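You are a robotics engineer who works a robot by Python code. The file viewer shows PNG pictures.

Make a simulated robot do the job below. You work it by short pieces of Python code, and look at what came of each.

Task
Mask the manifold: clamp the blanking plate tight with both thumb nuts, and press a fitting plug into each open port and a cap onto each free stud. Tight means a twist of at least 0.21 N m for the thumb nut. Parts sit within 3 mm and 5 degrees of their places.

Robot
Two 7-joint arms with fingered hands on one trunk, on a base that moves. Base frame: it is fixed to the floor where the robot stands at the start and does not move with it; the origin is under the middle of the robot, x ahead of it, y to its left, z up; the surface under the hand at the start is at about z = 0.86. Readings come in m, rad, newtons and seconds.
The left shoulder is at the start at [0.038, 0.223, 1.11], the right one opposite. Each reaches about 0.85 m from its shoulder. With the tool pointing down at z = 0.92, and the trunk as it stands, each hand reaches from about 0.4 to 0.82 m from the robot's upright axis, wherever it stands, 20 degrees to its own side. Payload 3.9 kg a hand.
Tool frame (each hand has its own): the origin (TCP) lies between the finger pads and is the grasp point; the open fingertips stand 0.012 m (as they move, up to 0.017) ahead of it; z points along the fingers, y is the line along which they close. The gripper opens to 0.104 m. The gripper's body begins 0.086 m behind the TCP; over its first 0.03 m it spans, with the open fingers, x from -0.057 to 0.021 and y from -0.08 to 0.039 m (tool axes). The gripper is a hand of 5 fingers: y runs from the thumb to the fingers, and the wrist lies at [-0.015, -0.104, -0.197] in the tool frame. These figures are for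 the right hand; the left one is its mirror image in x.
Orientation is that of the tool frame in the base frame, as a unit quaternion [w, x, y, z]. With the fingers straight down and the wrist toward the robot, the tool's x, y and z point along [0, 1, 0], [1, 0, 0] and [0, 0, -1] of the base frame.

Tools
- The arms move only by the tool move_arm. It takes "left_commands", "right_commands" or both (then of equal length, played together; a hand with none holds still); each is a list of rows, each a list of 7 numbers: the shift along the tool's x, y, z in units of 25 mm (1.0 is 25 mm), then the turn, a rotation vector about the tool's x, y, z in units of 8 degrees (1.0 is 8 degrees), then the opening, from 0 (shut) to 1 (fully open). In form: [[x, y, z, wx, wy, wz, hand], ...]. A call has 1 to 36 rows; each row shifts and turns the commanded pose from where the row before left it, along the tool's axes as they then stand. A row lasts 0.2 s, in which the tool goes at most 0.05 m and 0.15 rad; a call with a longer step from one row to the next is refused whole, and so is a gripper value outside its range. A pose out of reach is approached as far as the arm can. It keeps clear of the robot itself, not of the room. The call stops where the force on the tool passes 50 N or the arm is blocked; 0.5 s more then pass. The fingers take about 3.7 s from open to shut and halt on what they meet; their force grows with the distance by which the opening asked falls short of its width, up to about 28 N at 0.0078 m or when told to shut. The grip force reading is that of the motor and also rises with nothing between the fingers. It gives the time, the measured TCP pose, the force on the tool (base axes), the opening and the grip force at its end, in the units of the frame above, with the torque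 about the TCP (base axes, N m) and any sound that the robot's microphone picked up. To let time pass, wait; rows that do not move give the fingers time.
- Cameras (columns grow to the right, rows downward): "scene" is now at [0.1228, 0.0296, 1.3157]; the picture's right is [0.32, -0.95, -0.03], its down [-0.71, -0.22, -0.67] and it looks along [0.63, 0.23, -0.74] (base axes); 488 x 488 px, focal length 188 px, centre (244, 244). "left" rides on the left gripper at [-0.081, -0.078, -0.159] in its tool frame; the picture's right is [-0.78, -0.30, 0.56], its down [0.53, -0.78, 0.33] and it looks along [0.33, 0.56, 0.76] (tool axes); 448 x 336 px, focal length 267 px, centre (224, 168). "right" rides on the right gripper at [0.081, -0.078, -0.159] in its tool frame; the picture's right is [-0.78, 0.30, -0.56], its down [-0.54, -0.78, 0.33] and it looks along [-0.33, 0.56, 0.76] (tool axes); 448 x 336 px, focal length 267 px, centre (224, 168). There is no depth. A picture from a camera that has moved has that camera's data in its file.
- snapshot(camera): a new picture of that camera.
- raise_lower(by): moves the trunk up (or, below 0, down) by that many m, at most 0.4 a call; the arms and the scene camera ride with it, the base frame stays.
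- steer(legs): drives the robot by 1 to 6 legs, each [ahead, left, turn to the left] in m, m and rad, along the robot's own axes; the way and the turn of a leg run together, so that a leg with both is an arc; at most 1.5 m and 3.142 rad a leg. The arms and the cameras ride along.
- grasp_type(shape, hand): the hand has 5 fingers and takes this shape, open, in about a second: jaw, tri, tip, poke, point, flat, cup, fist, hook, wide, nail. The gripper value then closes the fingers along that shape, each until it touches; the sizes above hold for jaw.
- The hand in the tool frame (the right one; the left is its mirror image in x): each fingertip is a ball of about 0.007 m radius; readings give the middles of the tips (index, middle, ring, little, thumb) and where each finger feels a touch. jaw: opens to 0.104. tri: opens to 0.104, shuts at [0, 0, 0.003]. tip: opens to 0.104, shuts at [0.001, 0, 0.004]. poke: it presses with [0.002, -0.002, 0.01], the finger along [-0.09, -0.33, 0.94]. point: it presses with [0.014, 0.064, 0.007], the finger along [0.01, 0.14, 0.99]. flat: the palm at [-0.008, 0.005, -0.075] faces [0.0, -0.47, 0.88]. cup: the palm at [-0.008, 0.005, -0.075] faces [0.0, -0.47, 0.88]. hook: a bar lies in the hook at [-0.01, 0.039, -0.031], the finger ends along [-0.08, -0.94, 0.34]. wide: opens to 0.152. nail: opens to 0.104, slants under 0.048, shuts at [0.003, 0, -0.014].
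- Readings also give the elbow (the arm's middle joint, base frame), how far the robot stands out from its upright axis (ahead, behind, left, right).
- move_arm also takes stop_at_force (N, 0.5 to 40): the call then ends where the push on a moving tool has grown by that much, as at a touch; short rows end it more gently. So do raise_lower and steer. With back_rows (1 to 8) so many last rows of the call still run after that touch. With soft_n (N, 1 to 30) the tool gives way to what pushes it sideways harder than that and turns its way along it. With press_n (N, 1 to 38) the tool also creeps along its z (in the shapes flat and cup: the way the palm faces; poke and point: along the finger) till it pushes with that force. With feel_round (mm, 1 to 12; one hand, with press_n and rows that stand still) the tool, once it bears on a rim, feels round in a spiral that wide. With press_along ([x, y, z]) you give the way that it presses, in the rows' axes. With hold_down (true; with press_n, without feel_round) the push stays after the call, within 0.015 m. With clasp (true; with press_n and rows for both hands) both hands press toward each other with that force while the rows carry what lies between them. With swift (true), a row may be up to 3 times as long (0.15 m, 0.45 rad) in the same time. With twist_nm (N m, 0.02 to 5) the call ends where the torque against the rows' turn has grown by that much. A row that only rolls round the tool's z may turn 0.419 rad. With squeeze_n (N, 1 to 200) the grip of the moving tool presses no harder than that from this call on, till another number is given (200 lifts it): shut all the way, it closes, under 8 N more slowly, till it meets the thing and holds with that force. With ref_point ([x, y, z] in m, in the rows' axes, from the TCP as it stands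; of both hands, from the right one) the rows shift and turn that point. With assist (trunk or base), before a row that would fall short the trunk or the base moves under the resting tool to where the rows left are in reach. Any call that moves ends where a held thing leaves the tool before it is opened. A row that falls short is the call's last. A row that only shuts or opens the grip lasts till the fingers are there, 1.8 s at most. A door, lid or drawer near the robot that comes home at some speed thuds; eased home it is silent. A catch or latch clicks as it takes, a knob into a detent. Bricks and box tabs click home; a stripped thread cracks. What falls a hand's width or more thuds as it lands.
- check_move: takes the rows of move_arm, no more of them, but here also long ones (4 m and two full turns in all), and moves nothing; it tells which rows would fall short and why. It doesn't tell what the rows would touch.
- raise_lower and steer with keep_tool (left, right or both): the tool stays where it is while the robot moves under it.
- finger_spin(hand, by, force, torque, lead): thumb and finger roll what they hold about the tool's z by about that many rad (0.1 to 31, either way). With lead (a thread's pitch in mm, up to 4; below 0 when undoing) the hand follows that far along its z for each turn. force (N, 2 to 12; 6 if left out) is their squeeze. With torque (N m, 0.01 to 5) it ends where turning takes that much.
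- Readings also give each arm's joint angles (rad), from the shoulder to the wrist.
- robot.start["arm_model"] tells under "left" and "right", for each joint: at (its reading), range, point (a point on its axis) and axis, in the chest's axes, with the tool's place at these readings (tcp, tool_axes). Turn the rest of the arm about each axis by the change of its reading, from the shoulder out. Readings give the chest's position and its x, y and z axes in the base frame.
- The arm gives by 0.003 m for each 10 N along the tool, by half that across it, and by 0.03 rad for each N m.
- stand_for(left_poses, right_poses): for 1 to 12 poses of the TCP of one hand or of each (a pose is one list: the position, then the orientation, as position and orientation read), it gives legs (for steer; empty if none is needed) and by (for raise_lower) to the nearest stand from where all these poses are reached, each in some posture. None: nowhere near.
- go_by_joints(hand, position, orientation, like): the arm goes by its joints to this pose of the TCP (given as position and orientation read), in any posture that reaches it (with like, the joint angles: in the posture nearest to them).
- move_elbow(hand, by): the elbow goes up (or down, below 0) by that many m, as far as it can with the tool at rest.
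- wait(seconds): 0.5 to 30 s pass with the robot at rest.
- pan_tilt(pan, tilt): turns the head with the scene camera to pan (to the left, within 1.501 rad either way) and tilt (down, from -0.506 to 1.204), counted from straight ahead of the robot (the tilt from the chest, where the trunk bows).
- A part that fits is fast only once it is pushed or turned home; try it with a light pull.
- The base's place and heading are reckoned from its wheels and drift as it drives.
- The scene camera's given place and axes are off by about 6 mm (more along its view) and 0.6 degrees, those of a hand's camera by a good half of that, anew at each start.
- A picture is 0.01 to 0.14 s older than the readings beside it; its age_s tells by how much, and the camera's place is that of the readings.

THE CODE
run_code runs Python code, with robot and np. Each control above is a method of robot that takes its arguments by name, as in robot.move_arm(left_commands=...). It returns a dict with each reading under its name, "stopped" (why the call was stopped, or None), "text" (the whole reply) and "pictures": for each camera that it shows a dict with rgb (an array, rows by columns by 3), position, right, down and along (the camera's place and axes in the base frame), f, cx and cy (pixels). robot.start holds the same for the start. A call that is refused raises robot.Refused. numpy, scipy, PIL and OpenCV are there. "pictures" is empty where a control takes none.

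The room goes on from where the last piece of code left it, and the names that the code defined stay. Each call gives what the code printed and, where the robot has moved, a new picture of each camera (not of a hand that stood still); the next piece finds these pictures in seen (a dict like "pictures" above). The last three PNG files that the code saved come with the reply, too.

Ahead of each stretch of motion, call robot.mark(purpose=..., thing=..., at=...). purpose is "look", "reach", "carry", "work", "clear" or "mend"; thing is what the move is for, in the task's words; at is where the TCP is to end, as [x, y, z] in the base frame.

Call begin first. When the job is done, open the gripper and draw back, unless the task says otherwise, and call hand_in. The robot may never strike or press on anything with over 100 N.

Request:
begin()

```text
The code runs in /workdir/runs/start0.
time_s: 0.0
left_position: [0.445, 0.3283, 1.1602]
left_orientation: [0.0, 0.707, 0.707, -0.001]
left_force: [-0.2, -0.5, 0.3]
left_ft_torque: [0.02, 0.03, 0.01]
left_gripper_width: 0.1036
left_finger_force: 0.0
left_shape: jaw
left_fingertips: [[-0.0052, 0.0586, 0.003], [0.0105, 0.0588, 0.0032], [0.0276, 0.0602, 0.0001], [0.0431, 0.0562, -0.0188], [0.0004, -0.0592, 0.0017]]
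left_joint angles: [1.63, 0.993, -0.6, 1.864, 1.311, -2.012, 0.635]
left_elbow: [0.2262, 0.4914, 1.1199]
right_position: [0.5639, -0.0821, 1.1905]
right_orientation: [0.0, 0.707, 0.707, -0.001]
right_force: [0.6, 0.4, 0.8]
right_ft_torque: [0.01, 0.01, 0.01]
right_gripper_width: 0.1035
right_finger_force: 0.0
right_shape: jaw
right_fingertips: [[0.006, 0.0582, 0.0025], [-0.0114, 0.0584, 0.0041], [-0.028, 0.0585, -0.0005], [-0.043, 0.0571, -0.0192], [0.0001, -0.0586, 0.002]]
right_joint angles: [2.005, 0.349, -1.164, 1.337, -1.927, 1.782, -2.25]
right_elbow: [0.3333, -0.3179, 1.2207]
trunk travel left (down, up): [-0.229, 0.162]
robot x, y, heading: [0.0008, -0.0001, -0.003]
stands out: [0.64, 0.403, 0.572, 0.395]
chest position: [-0.0001, 0.0006, 1.1138]
chest axes: [[0.9953, -0.0001, -0.0972], [0.0, 1.0, -0.0012], [0.0972, 0.0012, 0.9953]]
head pan, tilt: [0.326, 0.744]
at 0 s; pictures: scene, right, left
```

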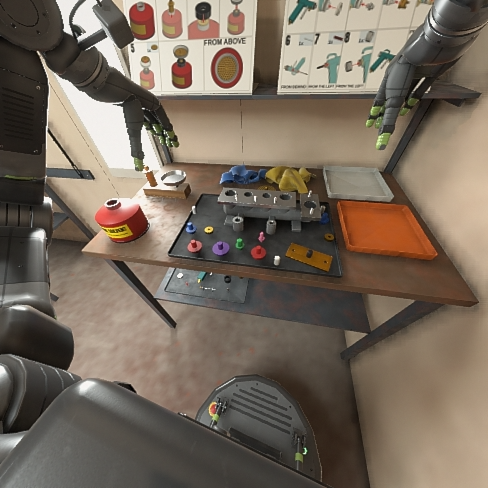

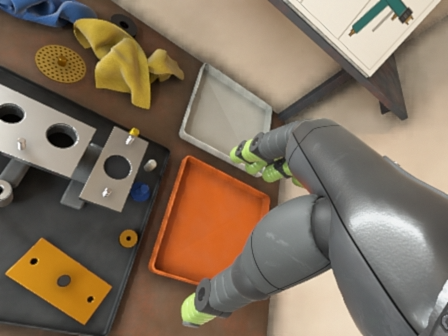

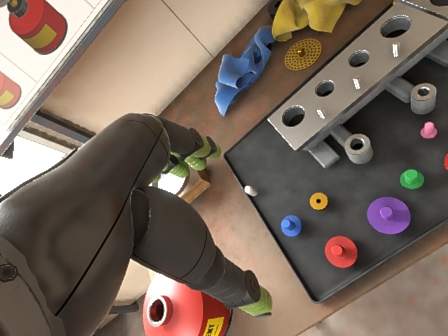

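```python
import numpy as np, cv2
from PIL import Image
print(robot.start.keys())
P0=robot.start['pictures']
for k,p in P0.items():
    print(k,{a:(b if a!='rgb' else b.shape) for a,b in p.items()})
def crop(p,box,s,name):
    im=Image.fromarray(p['rgb']).crop(box)
    im=im.resize((im.width*s,im.height*s),Image.LANCZOS); im.save(name)
crop(P0['scene'],(155,170,355,290),6,'a.png')
crop(P0['left'],(208,0,448,320),4,'b.png')
crop(P0['right'],(0,50,200,336),4,'c.png')
print(robot.start['arm_model'])
print([m for m in dir(robot) if not m.startswith('_')])
```

```text
dict_keys(['stopped', 'text', 'time_s', 'left_position', 'left_orientation', 'left_force', 'left_ft_torque', 'left_gripper_width', 'left_finger_force', 'left_shape', 'left_fingertips', 'left_joint angles', 'left_elbow', 'right_position', 'right_orientation', 'right_force', 'right_ft_torque', 'right_gripper_width', 'right_finger_force', 'right_shape', 'right_fingertips', 'right_joint angles', 'right_elbow', 'trunk travel left (down, up)', 'robot x, y, heading', 'stands out', 'chest position', 'chest axes', 'head pan, tilt', 'pictures', 'arm_model'])
scene {'position': array([0.1228, 0.0296, 1.3157]), 'right': array([ 0.3186, -0.9474, -0.03  ]), 'down': array([-0.71  , -0.2176, -0.6698]), 'along': array([ 0.628 ,  0.2347, -0.742 ]), 'f': 188.2, 'cx': 244.0, 'cy': 244.0, 'age_s': 0.047, 'rgb': (488, 488, 3)}
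right {'position': array([ 0.4868, -0.0021,  1.3489]), 'right': array([ 0.2964, -0.7754,  0.5575]), 'down': array([-0.7773, -0.535 , -0.331 ]), 'along': array([ 0.5549, -0.3353, -0.7614]), 'f': 267.1, 'cx': 224.0, 'cy': 168.0, 'age_s': 0.035, 'rgb': (336, 448, 3)}
left {'position': array([0.3654, 0.249 , 1.32  ]), 'right': array([-0.2978, -0.777 , -0.5547]), 'down': array([-0.7773,  0.5347, -0.3316]), 'along': array([ 0.5542,  0.3323, -0.7632]), 'f': 267.1, 'cx': 224.0, 'cy': 168.0, 'age_s': 0.05, 'rgb': (336, 448, 3)}
{'left': {'at': [1.62926, 0.99239, -0.59987, 1.86331, 1.31144, -2.01149, 0.63582], 'range': [[-1.15192, 2.96706], [-0.40143, 2.56563], [-2.56563, 2.56563], [0.03491, 2.51327], [-2.86234, 2.86234], [-2.00713, 2.00713], [-3.00197, 3.00197]], 'point': [[0.038, 0.1522, 0.0007], [0.038, 0.2217, 0.0008], [0.0916, 0.304, 0.0041], [0.2252, 0.4898, 0.0289], [0.262, 0.452, 0.1125], [0.3128, 0.3414, 0.2782], [0.35, 0.3415, 0.2377]], 'axis': [[0.0001, -1.0, -0.0012], [-0.0602, -0.0012, 0.9982], [-0.5455, -0.8374, -0.0339], [0.7239, -0.4505, -0.5225], [-0.247, 0.5379, -0.806], [-0.4369, -0.8043, -0.4029], [-0.6769, -0.001, 0.7361]], 'slides': [False, False, False, False, False, False, False], 'tcp': [0.436, 0.3267, 0.0921], 'tool_axes': [[-0.0003, 1.0, 0.0011], [0.9952, 0.0002, 0.0976], [0.0976, 0.0011, -0.9952]]}, 'right': {'at': [2.00573, 0.34924, -1.16361, 1.33762, -1.92684, 1.78163, -2.2506], 'range': [[-1.15192, 2.96706], [-0.40143, 2.56563], [-2.56563, 2.56563], [0.03491, 2.51327], [-2.86234, 2.86234], [-2.00713, 2.00713], [-3.00197, 3.00197]], 'point': [[0.038, -0.1549, 0.0003], [0.0381, -0.2244, 0.0002], [0.1217, -0.2581, 0.0392], [0.3193, -0.3194, 0.1401], [0.3654, -0.2565, 0.2009], [0.4294, -0.1003, 0.3183], [0.4666, -0.1002, 0.2778]], 'axis': [[0.0001, -1.0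, -0.0012], [0.4229, 0.0011, -0.9062], [0.8515, -0.3426, 0.397], [-0.5111, -0.3731, 0.7743], [0.3108, 0.7597, 0.5712], [-0.573, 0.6293, -0.5251], [0.6765, 0.0015, -0.7364]], 'slides': [False, False, False, False, False, False, False], 'tcp': [0.5525, -0.0849, 0.1322], 'tool_axes': [[-0.0004, 1.0, 0.0016], [0.9953, 0.0002, 0.0971], [0.0971, 0.0017, -0.9953]]}}
['Refused', 'start']
at 0 s; pictures: a.png, b.png, c.png
```

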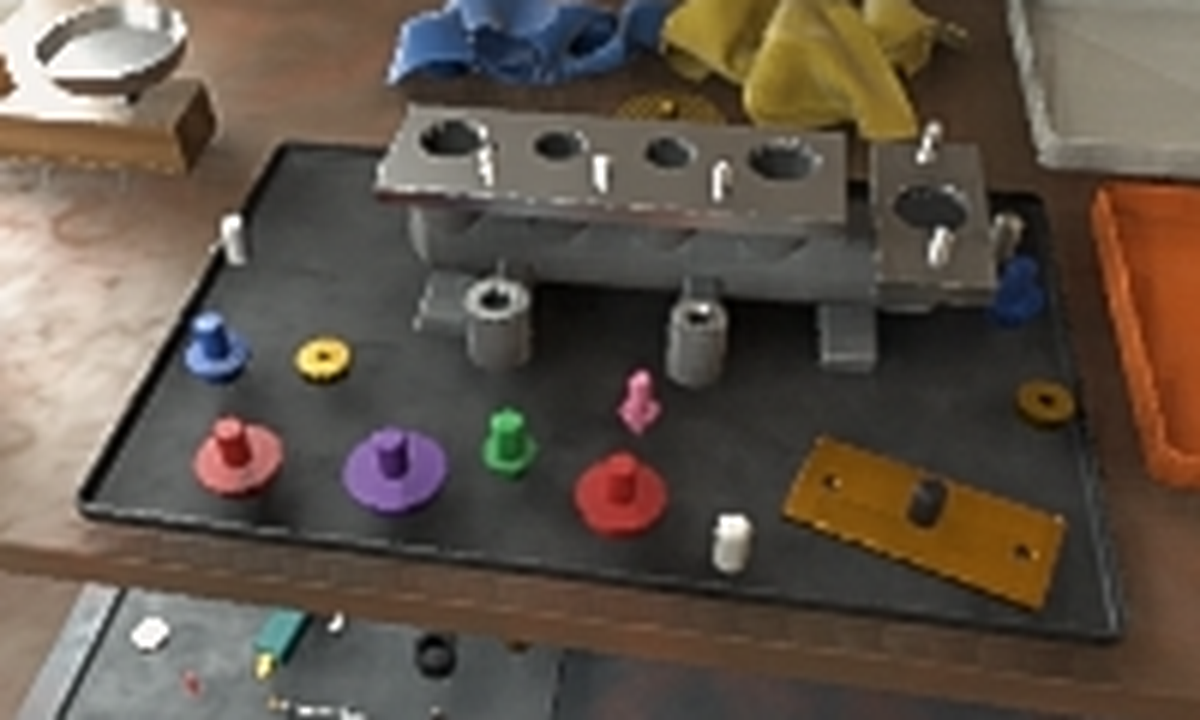

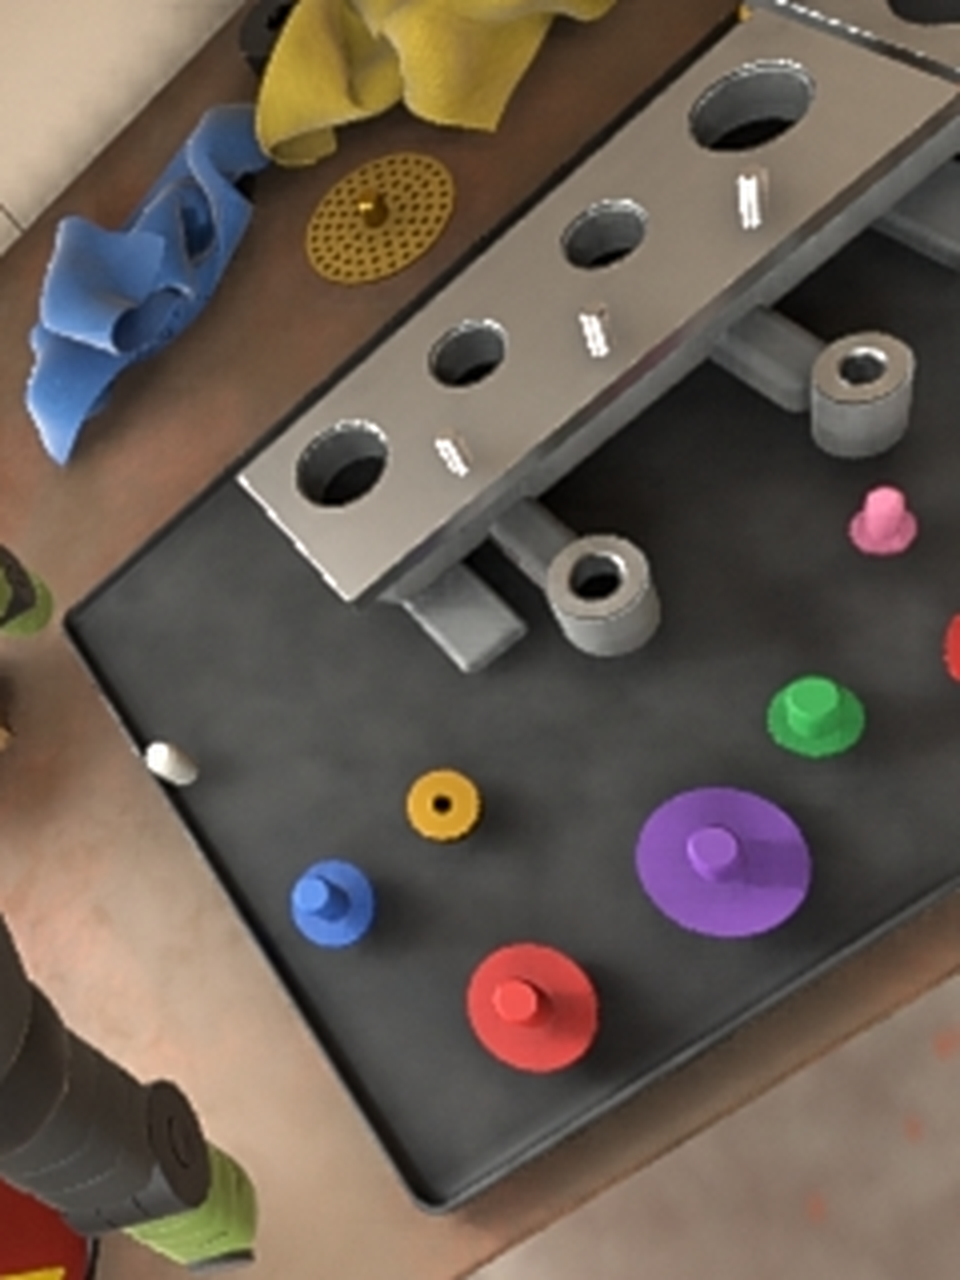

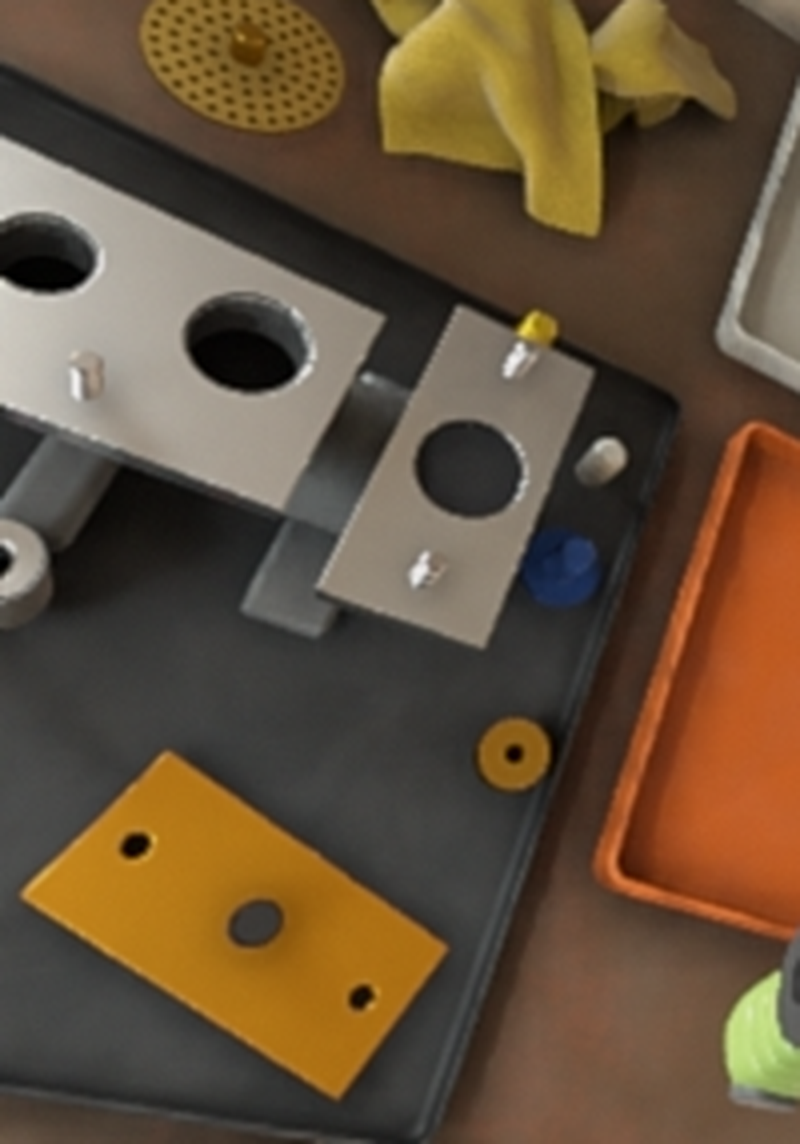

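```python
from scipy.spatial.transform import Rotation as Rot
from scipy.optimize import least_squares
np.set_printoptions(precision=4,suppress=True,linewidth=160)
def ray(p,u,v):
    d=np.array(p['along'])+np.array(p['right'])*(u-p['cx'])/p['f']+np.array(p['down'])*(v-p['cy'])/p['f']
    return np.array(p['position']),d/np.linalg.norm(d)
def proj(p,X):
    d=np.asarray(X)-p['position']; z=d@p['along']
    return np.stack([p['cx']+p['f']*(d@p['right'])/z,p['cy']+p['f']*(d@p['down'])/z],-1)
def onz(p,u,v,z):
    o,d=ray(p,u,v); return o+d*(z-o[2])/d[2]
def tri(obs):
    A=np.zeros((3,3));b=np.zeros(3)
    for p,u,v in obs:
        o,d=ray(p,u,v);M=np.eye(3)-np.outer(d,d);A+=M;b+=M@o
    X=np.linalg.solve(A,b)
    return X,[np.round(proj(p,X)-[u,v],1) for p,u,v in obs]
S=lambda x,y:(P0['scene'],155+x/6,170+y/6)
L=lambda x,y:(P0['left'],208+x/4,y/4)
R=lambda x,y:(P0['right'],x/4,50+y/4)
pts={'p1':[S(452,137),L(343,463)],'p2':[S(561,145),L(468,353)],'p3':[S(670,152),L(605,233),R(42,252)],'p4':[S(784,160),L(752,105),R(250,342)],
's1':[S(497,298),L(597,575)],'s2':[S(699,315),L(863,366)],
'cFR':[S(843,222),L(960,88),R(285,512)],'cBR':[S(848,134),R(387,318)],'cFL':[S(376,190),L(350,601)],'cBL':[S(412,105),L(238,477)],
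'fl':[S(932,205),R(472,469)],'flFL':[S(877,290),R(318,590)],'flFR':[S(995,290),R(485,647)],'flBL':[S(872,143),R(458,305)],'flBR':[S(977,147),R(595,371)],
'nut1':[S(323,356),L(442,804)],'nut2':[S(1046,400),R(514,753)],
'red1':[S(229,425),L(515,1000)],'pur':[S(391,436),L(714,849)],'grn':[S(507,416),L(813,697)],'pink':[S(640,376),L(885,502)],'blue1':[S(208,320),L(312,895)],
'cap1':[S(231,220),L(160,757)],'ph1':[S(831,482),R(136,845)],'ph2':[S(1024,551),R(362,997)],'knob':[S(932,486),R(257,921)]}
for k,o in pts.items():
    X,e=tri(o);print(k,X,e)
```

```text
p1 [0.6325 0.2603 0.9603] [array([ 0.2, -0.2]), array([-0.1,  0.7])]
p2 [0.6429 0.1994 0.9592] [array([ 0.1, -0.1]), array([-0. ,  0.4])]
p3 [0.6522 0.1369 0.9583] [array([0.8, 0.4]), array([0.6, 0.4]), array([-2.1, -2.4])]
p4 [0.6618 0.0753 0.958 ] [array([0.9, 0.5]), array([ 0.7, -0. ]), array([-2.2, -2.3])]
s1 [0.5547 0.208  0.9178] [array([ 0.1, -0.1]), array([-0. ,  0.3])]
s2 [0.5697 0.1009 0.92  ] [array([ 0.1, -0.1]), array([-0.1,  0.3])]
cFR [0.617  0.0356 0.9567] [array([1.4, 0.6]), array([ 1.9, -0.2]), array([-3.3, -3.7])]
cBR [0.6969 0.0457 0.9583] [array([1. , 0.3]), array([-2. , -1.5])]
cFL [0.5816 0.2859 0.9537] [array([ 0.1, -0.1]), array([-0. ,  0.4])]
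cBL [0.6625 0.2987 0.9561] [array([ 0., -0.]), array([0., 0.])]
fl [ 0.6701 -0.008   0.9401] [array([1.5, 0.3]), array([-2.8, -1.8])]
flFL [0.6053 0.0117 0.9279] [array([1.3, 0.3]), array([-2.6, -1.6])]
flFR [ 0.6126 -0.0463  0.9362] [array([2. , 0.3]), array([-3.4, -1.9])]
flBL [0.734  0.0315 0.9318] [array([1.2, 0.3]), array([-2.1, -1.7])]
flBR [ 0.7406 -0.0279  0.9359] [array([1.5, 0.2]), array([-2.5, -1.7])]
nut1 [0.521  0.3034 0.8788] [array([-0.,  0.]), array([ 0. , -0.1])]
nut2 [ 0.5951 -0.0852  0.8856] [array([1.6, 0.2]), array([-2.6, -1.4])]
red1 [0.4379 0.3121 0.9037] [array([-0.3,  0.1]), array([ 0.3, -0.7])]
pur [0.4538 0.2297 0.9051] [array([-0.3,  0.1]), array([ 0.2, -0.7])]
grn [0.4819 0.1777 0.9075] [array([-0.1,  0. ]), array([ 0.1, -0.2])]
pink [0.5286 0.1218 0.9074] [array([-0.1,  0.1]), array([ 0.1, -0.2])]
blue1 [0.5058 0.3626 0.9035] [array([-0.2,  0.1]), array([ 0.2, -0.5])]
cap1 [0.6023 0.4036 0.8936] [array([-0.1,  0.1]), array([ 0.1, -0.3])]
ph1 [0.5141 0.013  0.876 ] [array([1.4, 0.4]), array([-2.9, -1.4])]
ph2 [ 0.4968 -0.0802  0.8781] [array([1.6, 0.3]), array([-2.7, -1.3])]
knob [ 0.5057 -0.0326  0.8987] [array([1.7, 0.4]), array([-3.2, -1.5])]
at 0 s; pictures: none, as the robot has not moved
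```

```python
import time
def snap(cam,n=4):
    ims=[];
    for i in range(n):
        r=robot.snapshot(camera=cam); p=r['pictures'][cam]; ims.append(p['rgb'].astype(float))
    q=dict(p); q['f32']=np.mean(ims,0); q['rgb']=np.clip(q['f32']+.5,0,255).astype(np.uint8); q['cam']=cam; q['sd']=np.std(ims,0).mean(); q['r']={k:v for k,v in r.items() if k!='pictures'}
    return q
t=time.time()
V={}
for c in ['scene','left','right']:
    V[c+'0']=snap(c); print(c,V[c+'0']['sd'],V[c+'0']['position'],V[c+'0']['along'])
print(V['right0']['r'], time.time()-t)
s=V['scene0']
print('wall/floor',onz(s,350,370,0),onz(s,368,480,0))
print('table corners',onz(s,478,303,.86),onz(s,82,250,.86),onz(s,390,172,.86),onz(s,165,163,.86))
crop(s,(0,0,488,488),2,'a.png')
crop(V['right0'],(70,110,170,260),8,'b.png')
```

```text
scene 0.6022028555575473 [0.1228 0.0296 1.3157] [ 0.628   0.2347 -0.742 ]
left 3.679993352949715 [0.3654 0.249  1.32  ] [ 0.5542  0.3323 -0.7632]
right 10.534566257375864 [ 0.4868 -0.0021  1.3489] [ 0.5549 -0.3353 -0.7614]
{'stopped': None, 'text': 'taken', 'taken': ''} 4.3558735847473145
wall/floor [ 0.4847 -0.4549  0.    ] [ 0.0797 -0.5145  0.    ]
table corners [ 0.492  -0.4363  0.86  ] [0.3274 0.6742 0.86  ] [ 1.1494 -0.3437  0.86  ] [0.9491 0.7796 0.86  ]
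at 0 s; pictures: a.png, b.png
```

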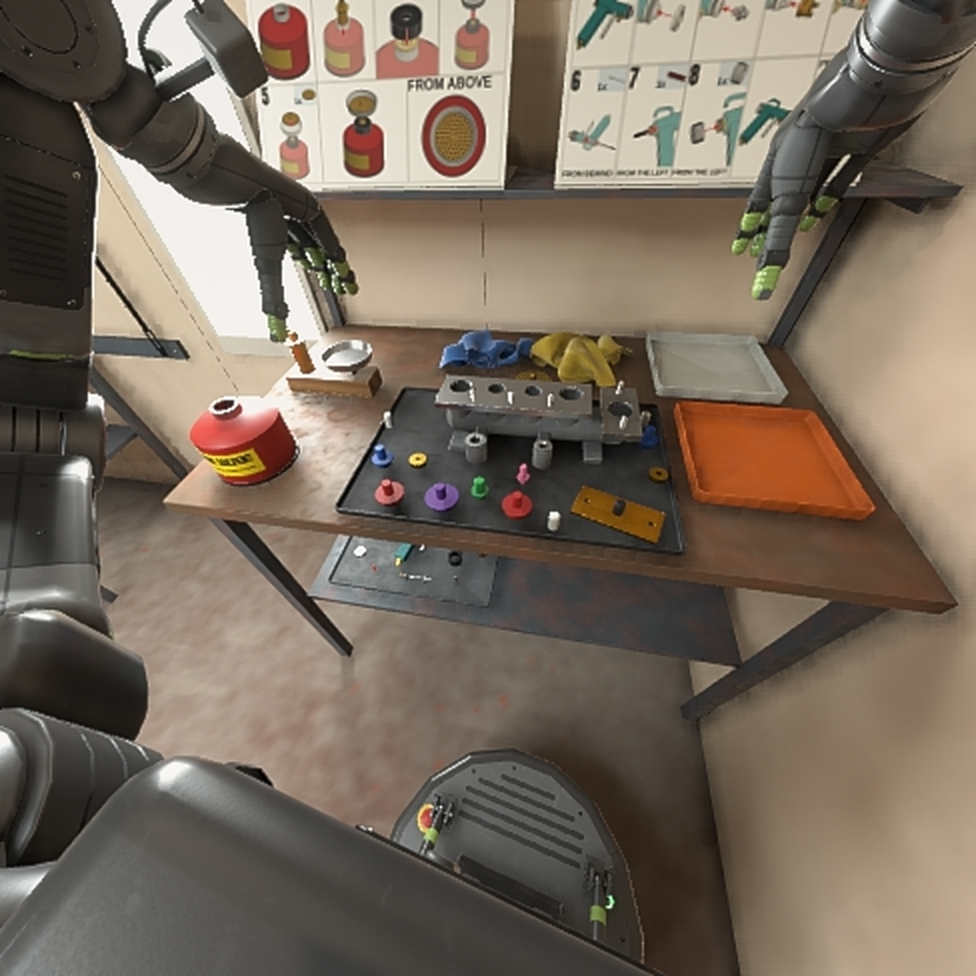

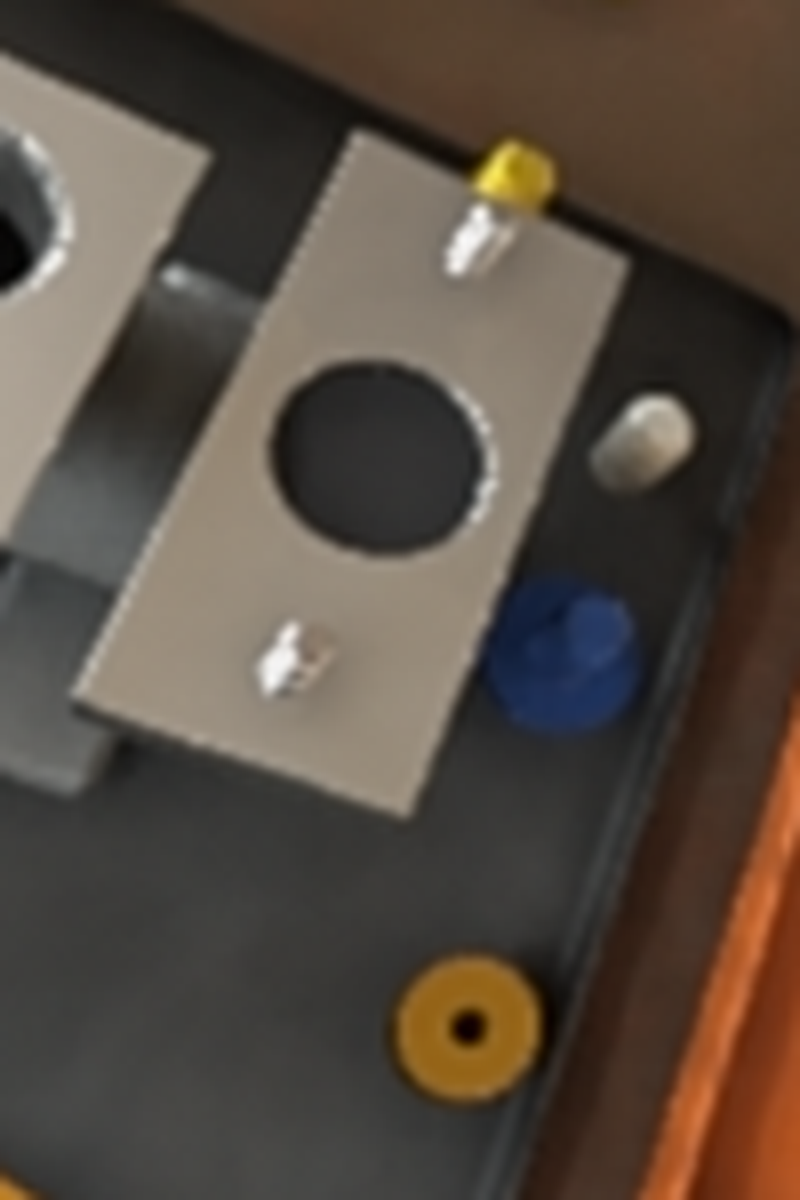

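```python
print(onz(s,52,240,0),onz(s,93,175,.86),onz(s,93,175,.75),onz(s,68,217,.2))
def Rq(q): return Rot.from_quat([q[1],q[2],q[3],q[0]])
def qR(R): q=R.as_quat(); return [q[3],q[0],q[1],q[2]]
R0=Rot.from_matrix(np.array([[0,1,0],[1,0,0],[0,0,-1.]]).T)
def Ryaw(deg): return Rot.from_euler('z',deg,degrees=True)*R0
def row(p0,Ra,p1,Rb,g):
    return list(Ra.inv().apply(np.asarray(p1)-p0)/0.025)+list((Ra.inv()*Rb).as_rotvec()/np.radians(8))+[float(g)]
st=robot.start
for ps in [45,70,80]:
    p0=np.array(st['right_position']);Ra=Rq(st['right_orientation'])
    rows=[row(p0,Ra,[0.505,-0.033,0.89],Ryaw(ps),.4),row(np.array([0.505,-0.033,0.89]),Ryaw(ps),[0.67,-0.008,0.96],Ryaw(ps-71),.4)]
    r=robot.check_move(right_commands=rows);print(ps,r)
```

```text
[0.723  2.3053 0.    ] [0.7332 1.0663 0.86  ] [0.8805 1.3166 0.75  ] [0.9027 2.1097 0.2   ]
45 {'stopped': None, 'text': 'every row is in reach\nright fingertips at the last pose, as now bent (base frame): [[0.724, -0.029, 0.958], [0.718, -0.045, 0.957], [0.71, -0.06, 0.961], [0.702, -0.072, 0.979], [0.616, 0.017, 0.959]]', 'every row is in reach': '', 'right fingertips at the last pose, as now bent (base frame)': [[0.724, -0.029, 0.958], [0.718, -0.045, 0.957], [0.71, -0.06, 0.961], [0.702, -0.072, 0.979], [0.616, 0.017, 0.959]], 'pictures': {}}
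70 {'stopped': None, 'text': 'right hand would fall short: row 1, 2 (row 1: joint 7 at its end (1 is at the shoulder); short by 0.062 m and 0.244 rad; another posture of the arm reaches the last pose; with assist the robot looks for a place from which the rows are in reach)\nright fingertips at the last pose, as now bent (base frame): [[0.727, -0.004, 0.958], [0.728, -0.021, 0.957], [0.728, -0.038, 0.961], [0.726, -0.053, 0.98], [0.61, -0.008, 0.959]]', 'right hand would fall short': 'row 1, 2 (row 1: joint 7 at its end (1 is at the shoulder); short by 0.062 m and 0.244 rad; another posture of the arm reaches the last pose; with assist the robot looks for a place from which the rows are in reach)', 'right fingertips at the last pose, as now bent (base frame)': [[0.727, -0.004, 0.958], [0.728, -0.021, 0.957], [0.728, -0.038, 0.961], [0.726, -0.053, 0.98], [0.61, -0.008, 0.959]], 'pictures': {}}
80 {'stopped': None, 'text': 'right hand would fall short: row 1, 2 (row 1: joint 7 at its end (1 is at the shoulder); short by 0.098 m and 0.436 rad; another posture of the arm reaches the last pose; with assist the robot looks for a place from which the rows are in reach)\nright fingertips at the last pose, as now bent (base frame): [[0.726, 0.006, 0.958], [0.729, -0.01, 0.957], [0.732, -0.027, 0.961], [0.732, -0.042, 0.98], [0.611, -0.018, 0.959]]', 'right hand would fall short': 'row 1, 2 (row 1: joint 7 at its end (1 is at the shoulder); short by 0.098 m and 0.436 rad; another posture of the arm reaches the last pose; with assist the robot looks for a place from which the rows are in reach)', 'right fingertips at the last pose, as now bent (base frame)': [[0.726, 0.006, 0.958], [0.729, -0.01, 0.957], [0.732, -0.027, 0.961], [0.732, -0.042, 0.98], [0.611, -0.018, 0.959]], 'pictures':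 {}}
at 0 s; pictures: scene
```

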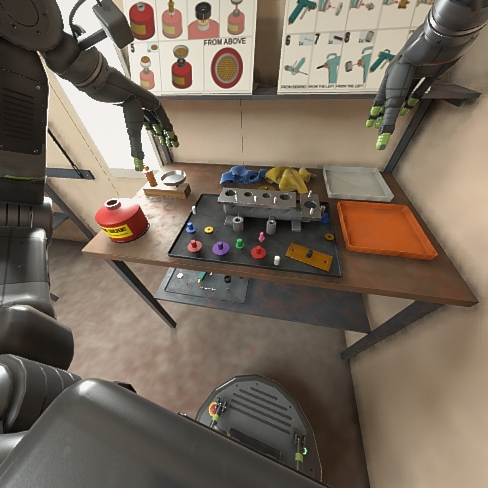

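```python
AM=st['arm_model']
def fk(h,q,cp,cA):
    m=AM[h];Rm=np.eye(3);t=np.zeros(3);P=[]
    for i in range(7):
        a=np.array(m['axis'][i]);a/=np.linalg.norm(a);p=np.array(m['point'][i]);P.append(Rm@p+t)
        Ri=Rot.from_rotvec(a*(q[i]-m['at'][i])).as_matrix()
        t=t+Rm@(p-Ri@p);Rm=Rm@Ri
    C=np.array(cA).T
    return cp+C@(Rm@np.array(m['tcp'])+t),Rot.from_matrix(C@Rm@np.array(m['tool_axes']).T),[cp+C@x for x in P]
def ik(h,q,p,R,cp,cA,n=25):
    q=np.array(q,float);p0,Ra,_=fk(h,q,cp,cA);dw=(R*Ra.inv()).as_rotvec()
    for k in list(range(1,n+1))+[n]*2:
        pt=p0+(np.array(p)-p0)*k/n;Rt=Rot.from_rotvec(dw*k/n)*Ra
        a,Rb,_=fk(h,q,cp,cA);e=np.r_[pt-a,(Rt*Rb.inv()).as_rotvec()]
        J=np.zeros((6,7))
        for i in range(7):
            d=q.copy();d[i]+=1e-4;a2,R2,_=fk(h,d,cp,cA);J[:,i]=np.r_[a2-a,(R2*Rb.inv()).as_rotvec()]/1e-4
        q+=J.T@np.linalg.solve(J@J.T+1e-5*np.eye(6),e)
    return q,fk(h,q,cp,cA)[2][3],np.linalg.norm(e)
cp=np.array(st['chest position']);cA=st['chest axes']
print(fk('right',st['right_joint angles'],cp,cA)[0],fk('right',st['right_joint angles'],cp,cA)[2][3])
for nm,p,pss in [('plate',[0.505,-0.033,0.89],[-80,-60,0,30,45,55]),('flange',[0.67,-0.008,0.96],[-45,-26,0,30,50]),('nut2',[.595,-.085,.88],[-20,10,30]),('p3',[.652,.137,.97],[0,20,40,60]),('red2',[.46,.11,.89],[0,20,40,60])]:
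    for ps in pss:
        q,e,er=ik('right',st['right_joint angles'],p,Ryaw(ps),cp,cA);print(nm,ps,q.round(2),e.round(3),round(er,4))
for nm,p,pss in [('nut1',[.52,.30,.88],[-60,-30,0,30]),('studF',[.62,-.015,.96],[-80,-60,-30,0]),('studB',[.72,0,.96],[-60,-30,0]),('p1',[.63,.26,.97],[-60,-30,0,30]),('red1',[.438,.312,.89],[-60,-30,0,30])]:
    for ps in pss:
        q,e,er=ik('left',st['left_joint angles'],p,Ryaw(ps),cp,cA);print(nm,ps,q.round(2),e.round(3),round(er,4))
```

```text
[ 0.5628 -0.0843  1.1913] [ 0.3314 -0.3186  1.2224]
plate -80 [ 1.5   0.03 -1.41  1.32 -2.14  2.23 -0.63] [ 0.362 -0.214  1.058] 0.0
plate -60 [ 1.52  0.12 -1.46  1.51 -2.2   2.12 -0.87] [ 0.362 -0.242  1.065] 0.0
plate 0 [ 1.5   0.43 -1.45  1.88 -2.34  1.56 -1.74] [ 0.339 -0.344  1.062] 0.0
plate 30 [ 1.43  0.56 -1.35  1.88 -2.19  1.25 -2.34] [ 0.319 -0.38   1.047] 0.0
plate 45 [ 1.4   0.58 -1.3   1.82 -2.03  1.15 -2.7 ] [ 0.313 -0.388  1.04 ] 0.0
plate 55 [ 1.38  0.58 -1.26  1.77 -1.89  1.12 -2.96] [ 0.312 -0.388  1.035] 0.0
flange -45 [ 1.72 -0.2  -1.46  0.56 -2.28  1.64 -1.65] [ 0.354 -0.139  1.129] 0.0
flange -26 [ 1.69 -0.02 -1.43  0.87 -2.27  1.53 -1.83] [ 0.365 -0.196  1.122] 0.0
flange 0 [ 1.65  0.13 -1.37  1.04 -2.2   1.33 -2.22] [ 0.365 -0.246  1.11 ] 0.0
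flange 30 [ 1.6   0.19 -1.25  1.01 -1.96  1.17 -2.87] [ 0.363 -0.267  1.095] 0.0
flange 50 [ 1.58  0.15 -1.15  0.84 -1.75  1.18 -3.4 ] [ 0.364 -0.255  1.092] 0.0
nut2 -20 [ 1.51  0.39 -1.46  1.53 -2.36  1.56 -1.67] [ 0.345 -0.329  1.065] 0.0
nut2 10 [ 1.46  0.52 -1.38  1.59 -2.26  1.25 -2.21] [ 0.326 -0.369  1.053] 0.0
nut2 30 [ 1.42  0.56 -1.3   1.54 -2.06  1.1  -2.68] [ 0.318 -0.381  1.045] 0.0
p3 0 [ 1.72 -0.34 -1.39  0.53 -2.18  1.28 -2.23] [ 0.339 -0.095  1.131] 0.0
p3 20 [ 1.69 -0.23 -1.33  0.65 -2.08  1.17 -2.58] [ 0.352 -0.13   1.122] 0.0
p3 40 [ 1.67 -0.22 -1.23  0.58 -1.91  1.11 -3.06] [ 0.354 -0.135  1.117] 0.0
p3 60 [ 1.73 -0.37 -1.08  0.14 -1.68  1.15 -3.75] [ 0.336 -0.089  1.138] 0.01
red2 0 [ 1.55  0.01 -1.53  1.68 -2.33  1.67 -1.53] [ 0.364 -0.208  1.074] 0.0
red2 20 [ 1.52  0.12 -1.49  1.75 -2.32  1.46 -1.86] [ 0.362 -0.242  1.064] 0.0
red2 40 [ 1.48  0.2  -1.43  1.75 -2.22  1.27 -2.27] [ 0.358 -0.268  1.051] 0.0
red2 60 [ 1.43  0.23 -1.36  1.68 -2.02  1.14 -2.75] [ 0.353 -0.28   1.039] 0.0
nut1 -60 [ 0.97  0.95 -0.63  1.55  1.56 -1.37 -0.67] [0.202 0.482 0.994] 0.0
nut1 -30 [ 0.92  1.05 -0.69  1.79  1.26 -1.19  0.02] [0.176 0.5   1.004] 0.0
nut1 0 [ 0.97  1.04 -0.79  1.94  0.88 -1.34  0.73] [0.184 0.497 1.006] 0.0
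nut1 30 [ 1.07  0.92 -0.91  1.95  0.66 -1.69  1.27] [0.219 0.473 1.001] 0.0
studF -80 [ 1.5   0.07 -0.88  0.8   1.41 -1.45 -0.78] [0.363 0.231 1.068] 0.0
studF -60 [ 1.44  0.16 -0.92  1.07  1.24 -1.35 -0.3 ] [0.358 0.258 1.05 ] 0.0
studF -30 [ 1.44  0.19 -1.02  1.28  0.93 -1.37  0.39] [0.357 0.267 1.047] 0.0
studF 0 [ 1.48  0.11 -1.12  1.28  0.7  -1.57  0.97] [0.361 0.242 1.059] 0.0
studB -60 [ 20.21  -8.72   4.64  -3.75 -19.19  -5.8   14.38] [-0.212  0.024  1.187] 2.5528
studB -30 [ 1.61 -0.07 -0.95  0.48  1.02 -1.15 -0.06] [0.364 0.184 1.102] 0.0002
studB 0 [ 1.61 -0.1  -1.07  0.57  0.73 -1.26  0.63] [0.362 0.171 1.101] 0.0001
p1 -60 [ 1.41  0.59 -0.72  1.    1.44 -1.54 -0.77] [0.312 0.393 1.053] 0.0
p1 -30 [ 1.33  0.69 -0.77  1.32  1.19 -1.4  -0.1 ] [0.29  0.419 1.038] 0.0
p1 0 [ 1.34  0.69 -0.86  1.47  0.89 -1.48  0.55] [0.291 0.419 1.04 ] 0.0
p1 30 [ 1.41  0.6  -0.97  1.45  0.67 -1.72  1.07] [0.312 0.393 1.05 ] 0.0
red1 -60 [ 0.76  1.22 -0.54  1.87  1.7  -1.25 -0.6 ] [0.126 0.527 1.025] 0.0
red1 -30 [ 0.75  1.35 -0.63  2.08  1.36 -1.05  0.13] [0.101 0.539 1.055] 0.0
red1 0 [ 0.83  1.3  -0.73  2.23  0.95 -1.28  0.87] [0.116 0.534 1.046] 0.0
red1 30 [ 0.97  1.12 -0.85  2.25  0.74 -1.73  1.4 ] [0.165 0.511 1.021] 0.0
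at 0 s; pictures: none, as the robot has not moved
```

```python
r0=V['right0']
print('blue2',onz(*R(577,553),.904),'cap3',onz(*R(610,455),.895),'cap2',onz(*S(733,522),.895),'red2',onz(*S(623,460),.904),'yel',onz(*R(540,322),.904))
for b in [(0.04,0.11,0),(0.04,0.11,0.08),(0.05,0.11,0.157)]:
    Rb=Rot.from_euler('z',b[2]);cp2=cp+[b[0],b[1],0];cA2=Rb.apply(np.array(cA));print(b)
    for nm,p,pss in [('plate',[0.505,-0.033,0.89],[30,40]),('flange',[0.67,-0.008,0.99],[-41,-31]),('studB',[.72,0,.96],[-10,20]),('cap3',[.73,-.06,.89],[9]),('p3',[.652,.137,.97],[10]),('cap2',[.46,.06,.885],[20,40])]:
        for ps in pss:
            q,e,er=ik('right',st['right_joint angles'],p,Ryaw(ps),cp2,cA2);print(' R',nm,ps,q.round(2),e.round(3),round(er,4))
    for nm,p,pss in [('studF',[.62,-.015,.96],[-30]),('red1',[.438,.312,.89],[-20])]:
        for ps in pss:
            q,e,er=ik('left',st['left_joint angles'],p,Ryaw(ps),cp2,cA2);print(' L',nm,ps,q.round(2),e.round(3),round(er,4))
```

```text
blue2 [ 0.677  -0.0695  0.904 ] cap3 [ 0.7314 -0.0619  0.895 ] cap2 [0.4595 0.0575 0.895 ] red2 [0.474  0.1153 0.904 ] yel [ 0.766 -0.003  0.904]
(0.04, 0.11, 0)
 R plate 30 [ 1.35  0.93 -1.27  2.11 -2.1   1.18 -2.46] [ 0.281 -0.364  1.05 ] 0.0
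 R plate 40 [ 1.32  0.94 -1.23  2.07 -1.97  1.12 -2.72] [ 0.276 -0.367  1.047] 0.0
 R flange -41 [ 1.72  0.28 -1.4   1.25 -2.24  1.79 -1.59] [ 0.398 -0.185  1.13 ] 0.0
 R flange -31 [ 1.71  0.34 -1.38  1.32 -2.24  1.71 -1.73] [ 0.393 -0.204  1.127] 0.0
 R studB -10 [ 1.64  0.32 -1.36  1.15 -2.22  1.38 -2.15] [ 0.395 -0.199  1.106] 0.0
 R studB 20 [ 1.58  0.4  -1.24  1.12 -1.99  1.19 -2.78] [ 0.387 -0.223  1.092] 0.0
 R cap3 9 [ 1.48  0.49 -1.3   1.14 -2.1   1.1  -2.62] [ 0.372 -0.25   1.062] 0.0
 R p3 10 [ 1.65  0.18 -1.35  1.31 -2.17  1.38 -2.2 ] [ 0.404 -0.154  1.108] 0.0
 R cap2 20 [ 1.42  0.63 -1.41  2.22 -2.33  1.47 -1.93] [ 0.347 -0.29   1.046] 0.0
 R cap2 40 [ 1.36  0.71 -1.33  2.18 -2.18  1.25 -2.37] [ 0.329 -0.312  1.037] 0.0
 L studF -30 [ 1.48 -0.04 -1.12  1.21  0.85 -1.39  0.59] [0.401 0.302 1.059] 0.0
 L red1 -20 [ 0.88  1.09 -0.77  2.39  0.94 -1.39  0.76] [0.203 0.617 1.005] 0.0
(0.04, 0.11, 0.08)
 R plate 30 [ 1.33  1.04 -1.26  2.18 -2.11  1.18 -2.42] [ 0.29  -0.369  1.056] 0.0
 R plate 40 [ 1.3   1.06 -1.22  2.13 -1.98  1.1  -2.68] [ 0.284 -0.373  1.054] 0.0
 R flange -41 [ 1.71  0.4  -1.39  1.35 -2.24  1.84 -1.55] [ 0.412 -0.195  1.127] 0.0
 R flange -31 [ 1.7   0.46 -1.37  1.42 -2.23  1.75 -1.69] [ 0.407 -0.213  1.124] 0.0
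 R studB -10 [ 1.63  0.45 -1.35  1.26 -2.22  1.42 -2.11] [ 0.408 -0.212  1.103] 0.0
 R studB 20 [ 1.57  0.53 -1.24  1.24 -2.    1.21 -2.73] [ 0.398 -0.236  1.089] 0.0
 R cap3 9 [ 1.47  0.62 -1.29  1.25 -2.11  1.11 -2.56] [ 0.381 -0.264  1.061] 0.0
 R p3 10 [ 1.64  0.3  -1.35  1.4  -2.17  1.42 -2.16] [ 0.42  -0.162  1.106] 0.0
 R cap2 20 [ 1.41  0.72 -1.4   2.29 -2.33  1.49 -1.89] [ 0.362 -0.291  1.048] 0.0
 R cap2 40 [ 1.35  0.81 -1.32  2.25 -2.19  1.26 -2.32] [ 0.342 -0.315  1.041] 0.0
 L studF -30 [ 1.5  -0.15 -1.13  1.11  0.87 -1.34  0.53] [0.383 0.295 1.067] 0.0
 L red1 -20 [ 0.94  0.96 -0.82  2.33  0.93 -1.43  0.7 ] [0.197 0.607 0.988] 0.0
(0.05, 0.11, 0.157)
 R plate 30 [ 1.3   1.18 -1.25  2.28 -2.12  1.16 -2.36] [ 0.302 -0.376  1.066] 0.0
 R plate 40 [ 1.28  1.2  -1.21  2.23 -1.99  1.08 -2.61] [ 0.296 -0.38   1.066] 0.0
 R flange -41 [ 1.7   0.53 -1.37  1.49 -2.22  1.9  -1.49] [ 0.434 -0.208  1.123] 0.0
 R flange -31 [ 1.69  0.59 -1.36  1.56 -2.22  1.81 -1.63] [ 0.428 -0.225  1.12 ] 0.0
 R studB -10 [ 1.61  0.6  -1.34  1.41 -2.23  1.47 -2.04] [ 0.427 -0.228  1.1  ] 0.0
 R studB 20 [ 1.55  0.68 -1.23  1.39 -2.01  1.24 -2.65] [ 0.414 -0.254  1.086] 0.0
 R cap3 9 [ 1.44  0.78 -1.28  1.4  -2.13  1.14 -2.49] [ 0.395 -0.282  1.061] 0.0
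 R p3 10 [ 1.63  0.42 -1.34  1.54 -2.18  1.47 -2.09] [ 0.444 -0.172  1.103] 0.0
 R cap2 20 [ 1.39  0.81 -1.4   2.38 -2.35  1.53 -1.82] [ 0.386 -0.291  1.05 ] 0.0
 R cap2 40 [ 1.33  0.92 -1.31  2.34 -2.21  1.28 -2.25] [ 0.363 -0.318  1.045] 0.0
 L studF -30 [ 1.52 -0.23 -1.15  1.06  0.89 -1.32  0.51] [0.376 0.292 1.071] 0.0
 L red1 -20 [ 0.98  0.87 -0.87  2.3   0.92 -1.45  0.67] [0.194 0.601 0.979] 0.0
at 0 s; pictures: none, as the robot has not moved
```

```python
def ik_el(h,q,p,R,ez,cp,cA):
    def f(q):
        a,Rb,P=fk(h,q,cp,cA);return np.r_[np.array(p)-a,(R*Rb.inv()).as_rotvec()*.3,(P[3][2]-ez)*.3]
    s_=least_squares(f,q);return s_.x,fk(h,s_.x,cp,cA)[2][3]
for b in [(0,0,0),(0.0,0.12,0),(0.02,0.14,0)]:
    Rb=Rot.from_euler('z',b[2]);cp2=cp+[b[0],b[1],0];cA2=Rb.apply(np.array(cA));print(b)
    for nm,p,pss in [('plate',[0.505,-0.033,0.89],[35]),('flange',[0.67,-0.008,0.99],[-36]),('nut2',[.595,-.085,.88],[9]),('studB',[.72,0,.98],[9]),('cap3',[.73,-.06,.89],[9]),('p3',[.652,.137,.99],[10]),('cap2',[.46,.06,.885],[20])]:
        for ps in pss:
            q,e,er=ik('right',st['right_joint angles'],p,Ryaw(ps),cp2,cA2);print(' R',nm,ps,q.round(2),e.round(3),round(er,4))
            if nm=='plate':
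                for ez in [1.1,.98,.94]: print('     ',*[x.round(2) for x in ik_el('right',q,p,Ryaw(ps),ez,cp2,cA2)])
    for nm,p,pss in [('studF',[.62,-.015,.98],[-30]),('red1',[.438,.312,.89],[-20])]:
        for ps in pss:
            q,e,er=ik('left',st['left_joint angles'],p,Ryaw(ps),cp2,cA2);print(' L',nm,ps,q.round(2),e.round(3),round(er,4))
```

```text
(0, 0, 0)
 R plate 35 [ 1.42  0.57 -1.34  1.86 -2.14  1.21 -2.45] [ 0.317 -0.384  1.045] 0.0
      [ 1.63  0.59 -1.6   1.86 -2.06  1.04 -2.35] [ 0.32 -0.39  1.1 ]
      [ 1.18  0.48 -1.03  1.86 -2.26  1.4  -2.6 ] [ 0.31 -0.36  0.98]
      [ 1.04  0.39 -0.84  1.86 -2.37  1.53 -2.72] [ 0.3  -0.33  0.94]
 R flange -36 [ 1.76 -0.12 -1.43  0.7  -2.25  1.62 -1.75] [ 0.359 -0.165  1.142] 0.0
 R nut2 9 [ 1.46  0.51 -1.38  1.59 -2.26  1.26 -2.19] [ 0.327 -0.368  1.054] 0.0
 R studB 9 [ 1.7  -0.06 -1.3   0.57 -2.07  1.17 -2.65] [ 0.363 -0.186  1.128] 0.0
 R cap3 9 [ 1.55  0.1  -1.32  0.69 -2.11  1.04 -2.66] [ 0.364 -0.237  1.076] 0.0
 R p3 10 [ 1.74 -0.29 -1.35  0.59 -2.12  1.25 -2.41] [ 0.345 -0.112  1.138] 0.0
 R cap2 20 [ 1.49  0.27 -1.47  1.88 -2.33  1.46 -1.89] [ 0.354 -0.292  1.056] 0.0
 L studF -30 [ 1.47  0.18 -1.01  1.26  0.95 -1.4   0.39] [0.359 0.265 1.058] 0.0
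 L red1 -20 [ 0.77  1.35 -0.66  2.14  1.21 -1.08  0.39] [0.102 0.54  1.056] 0.0
(0.0, 0.12, 0)
 R plate 35 [ 1.35  0.89 -1.24  1.94 -1.99  1.12 -2.71] [ 0.249 -0.347  1.047] 0.0
      [ 1.62  0.92 -1.59  1.94 -1.91  0.95 -2.63] [ 0.25 -0.35  1.1 ]
      [ 1.05  0.77 -0.84  1.94 -2.1   1.34 -2.83] [ 0.25 -0.32  0.98]
      [ 0.91  0.66 -0.63  1.94 -2.19  1.48 -2.92] [ 0.24 -0.29  0.94]
 R flange -36 [ 1.72  0.24 -1.4   1.07 -2.26  1.65 -1.78] [ 0.36  -0.163  1.132] 0.0
 R nut2 9 [ 1.41  0.79 -1.3   1.65 -2.16  1.16 -2.41] [ 0.275 -0.324  1.053] 0.0
 R studB 9 [ 1.66  0.27 -1.26  0.86 -2.04  1.2  -2.72] [ 0.359 -0.173  1.114] 0.0
 R cap3 9 [ 1.51  0.36 -1.27  0.84 -2.04  1.03 -2.81] [ 0.348 -0.203  1.068] 0.0
 R p3 10 [ 1.68  0.13 -1.33  1.09 -2.12  1.33 -2.36] [ 0.365 -0.125  1.121] 0.0
 R cap2 20 [ 1.42  0.64 -1.39  2.1  -2.3   1.39 -2.05] [ 0.304 -0.284  1.047] 0.0
 L studF -30 [ 1.56 -0.14 -1.08  0.92  0.9  -1.31  0.44] [0.359 0.278 1.087] 0.0
 L red1 -20 [ 0.95  0.98 -0.81  2.25  0.93 -1.41  0.7 ] [0.193 0.607 0.993] 0.0
(0.02, 0.14, 0)
 R plate 35 [ 1.32  0.98 -1.23  2.01 -1.97  1.1  -2.72] [ 0.247 -0.345  1.051] 0.0
      [ 1.61  1.01 -1.58  2.01 -1.91  0.94 -2.65] [ 0.25 -0.35  1.1 ]
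      [ 0.99  0.85 -0.79  2.01 -2.07  1.34 -2.84] [ 0.24 -0.32  0.98]
      [ 0.85  0.73 -0.58  2.01 -2.15  1.48 -2.92] [ 0.24 -0.29  0.94]
 R flange -36 [ 1.71  0.34 -1.39  1.22 -2.25  1.69 -1.74] [ 0.373 -0.175  1.128] 0.0
 R nut2 9 [ 1.39  0.88 -1.29  1.73 -2.15  1.16 -2.41] [ 0.274 -0.324  1.054] 0.0
 R studB 9 [ 1.64  0.38 -1.26  1.03 -2.04  1.24 -2.66] [ 0.369 -0.188  1.108] 0.0
 R cap3 9 [ 1.49  0.47 -1.27  1.   -2.05  1.06 -2.76] [ 0.354 -0.217  1.064] 0.0
 R p3 10 [ 1.67  0.22 -1.32  1.25 -2.13  1.37 -2.3 ] [ 0.382 -0.137  1.117] 0.0
 R cap2 20 [ 1.4   0.72 -1.38  2.19 -2.3   1.4  -2.03] [ 0.309 -0.285  1.047] 0.0
 L studF -30 [ 1.56 -0.16 -1.1   0.97  0.88 -1.34  0.51] [0.377 0.291 1.086] 0.0
 L red1 -20 [ 0.96  0.95 -0.84  2.32  0.89 -1.46  0.78] [0.22  0.62  0.988] 0.0
at 0 s; pictures: none, as the robot has not moved
```

```python
robot.mark(purpose="reach",thing="blanking plate",at=[0.505,-0.033,0.89])
r=robot.steer(legs=[[0.023,0.12,0.05]])
print(r['text'])
last=r
```

```text
time_s: 2.0
left_position: [0.4501, 0.4689, 1.1606]
left_orientation: [0.0, 0.689, 0.724, -0.002]
left_force: [0.9, -0.6, -0.1]
left_ft_torque: [-0.02, 0.0, 0.01]
left_gripper_width: 0.1036
left_finger_force: 0.1
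left_shape: jaw
left_fingertips: [[-0.0052, 0.0586, 0.003], [0.0105, 0.0588, 0.0032], [0.0276, 0.0602, 0.0001], [0.0431, 0.0562, -0.0188], [0.0004, -0.0592, 0.0017]]
left_joint angles: [1.63, 0.99, -0.6, 1.862, 1.312, -2.012, 0.637]
left_elbow: [0.2226, 0.6227, 1.121]
right_position: [0.5896, 0.0651, 1.1898]
right_orientation: [0.0, 0.691, 0.723, -0.001]
right_force: [-0.4, 0.0, -0.4]
right_ft_torque: [0.05, 0.02, -0.02]
right_gripper_width: 0.1035
right_finger_force: 0.0
right_shape: jaw
right_fingertips: [[0.006, 0.0582, 0.0025], [-0.0114, 0.0584, 0.0041], [-0.028, 0.0585, -0.0005], [-0.043, 0.0571, -0.0192], [0.0001, -0.0586, 0.002]]
right_joint angles: [2.005, 0.349, -1.164, 1.337, -1.927, 1.782, -2.251]
right_elbow: [0.3662, -0.1801, 1.224]
trunk travel left (down, up): [-0.229, 0.162]
robot x, y, heading: [0.0203, 0.1219, 0.049]
stands out: [0.641, 0.403, 0.571, 0.395]
chest position: [0.0202, 0.1214, 1.1125]
chest axes: [[0.9941, 0.0474, -0.0972], [-0.0477, 0.9989, -0.0007], [0.097, 0.0054, 0.9953]]
head pan, tilt: [0.326, 0.744]
at 2 s; pictures: scene, right, left
```

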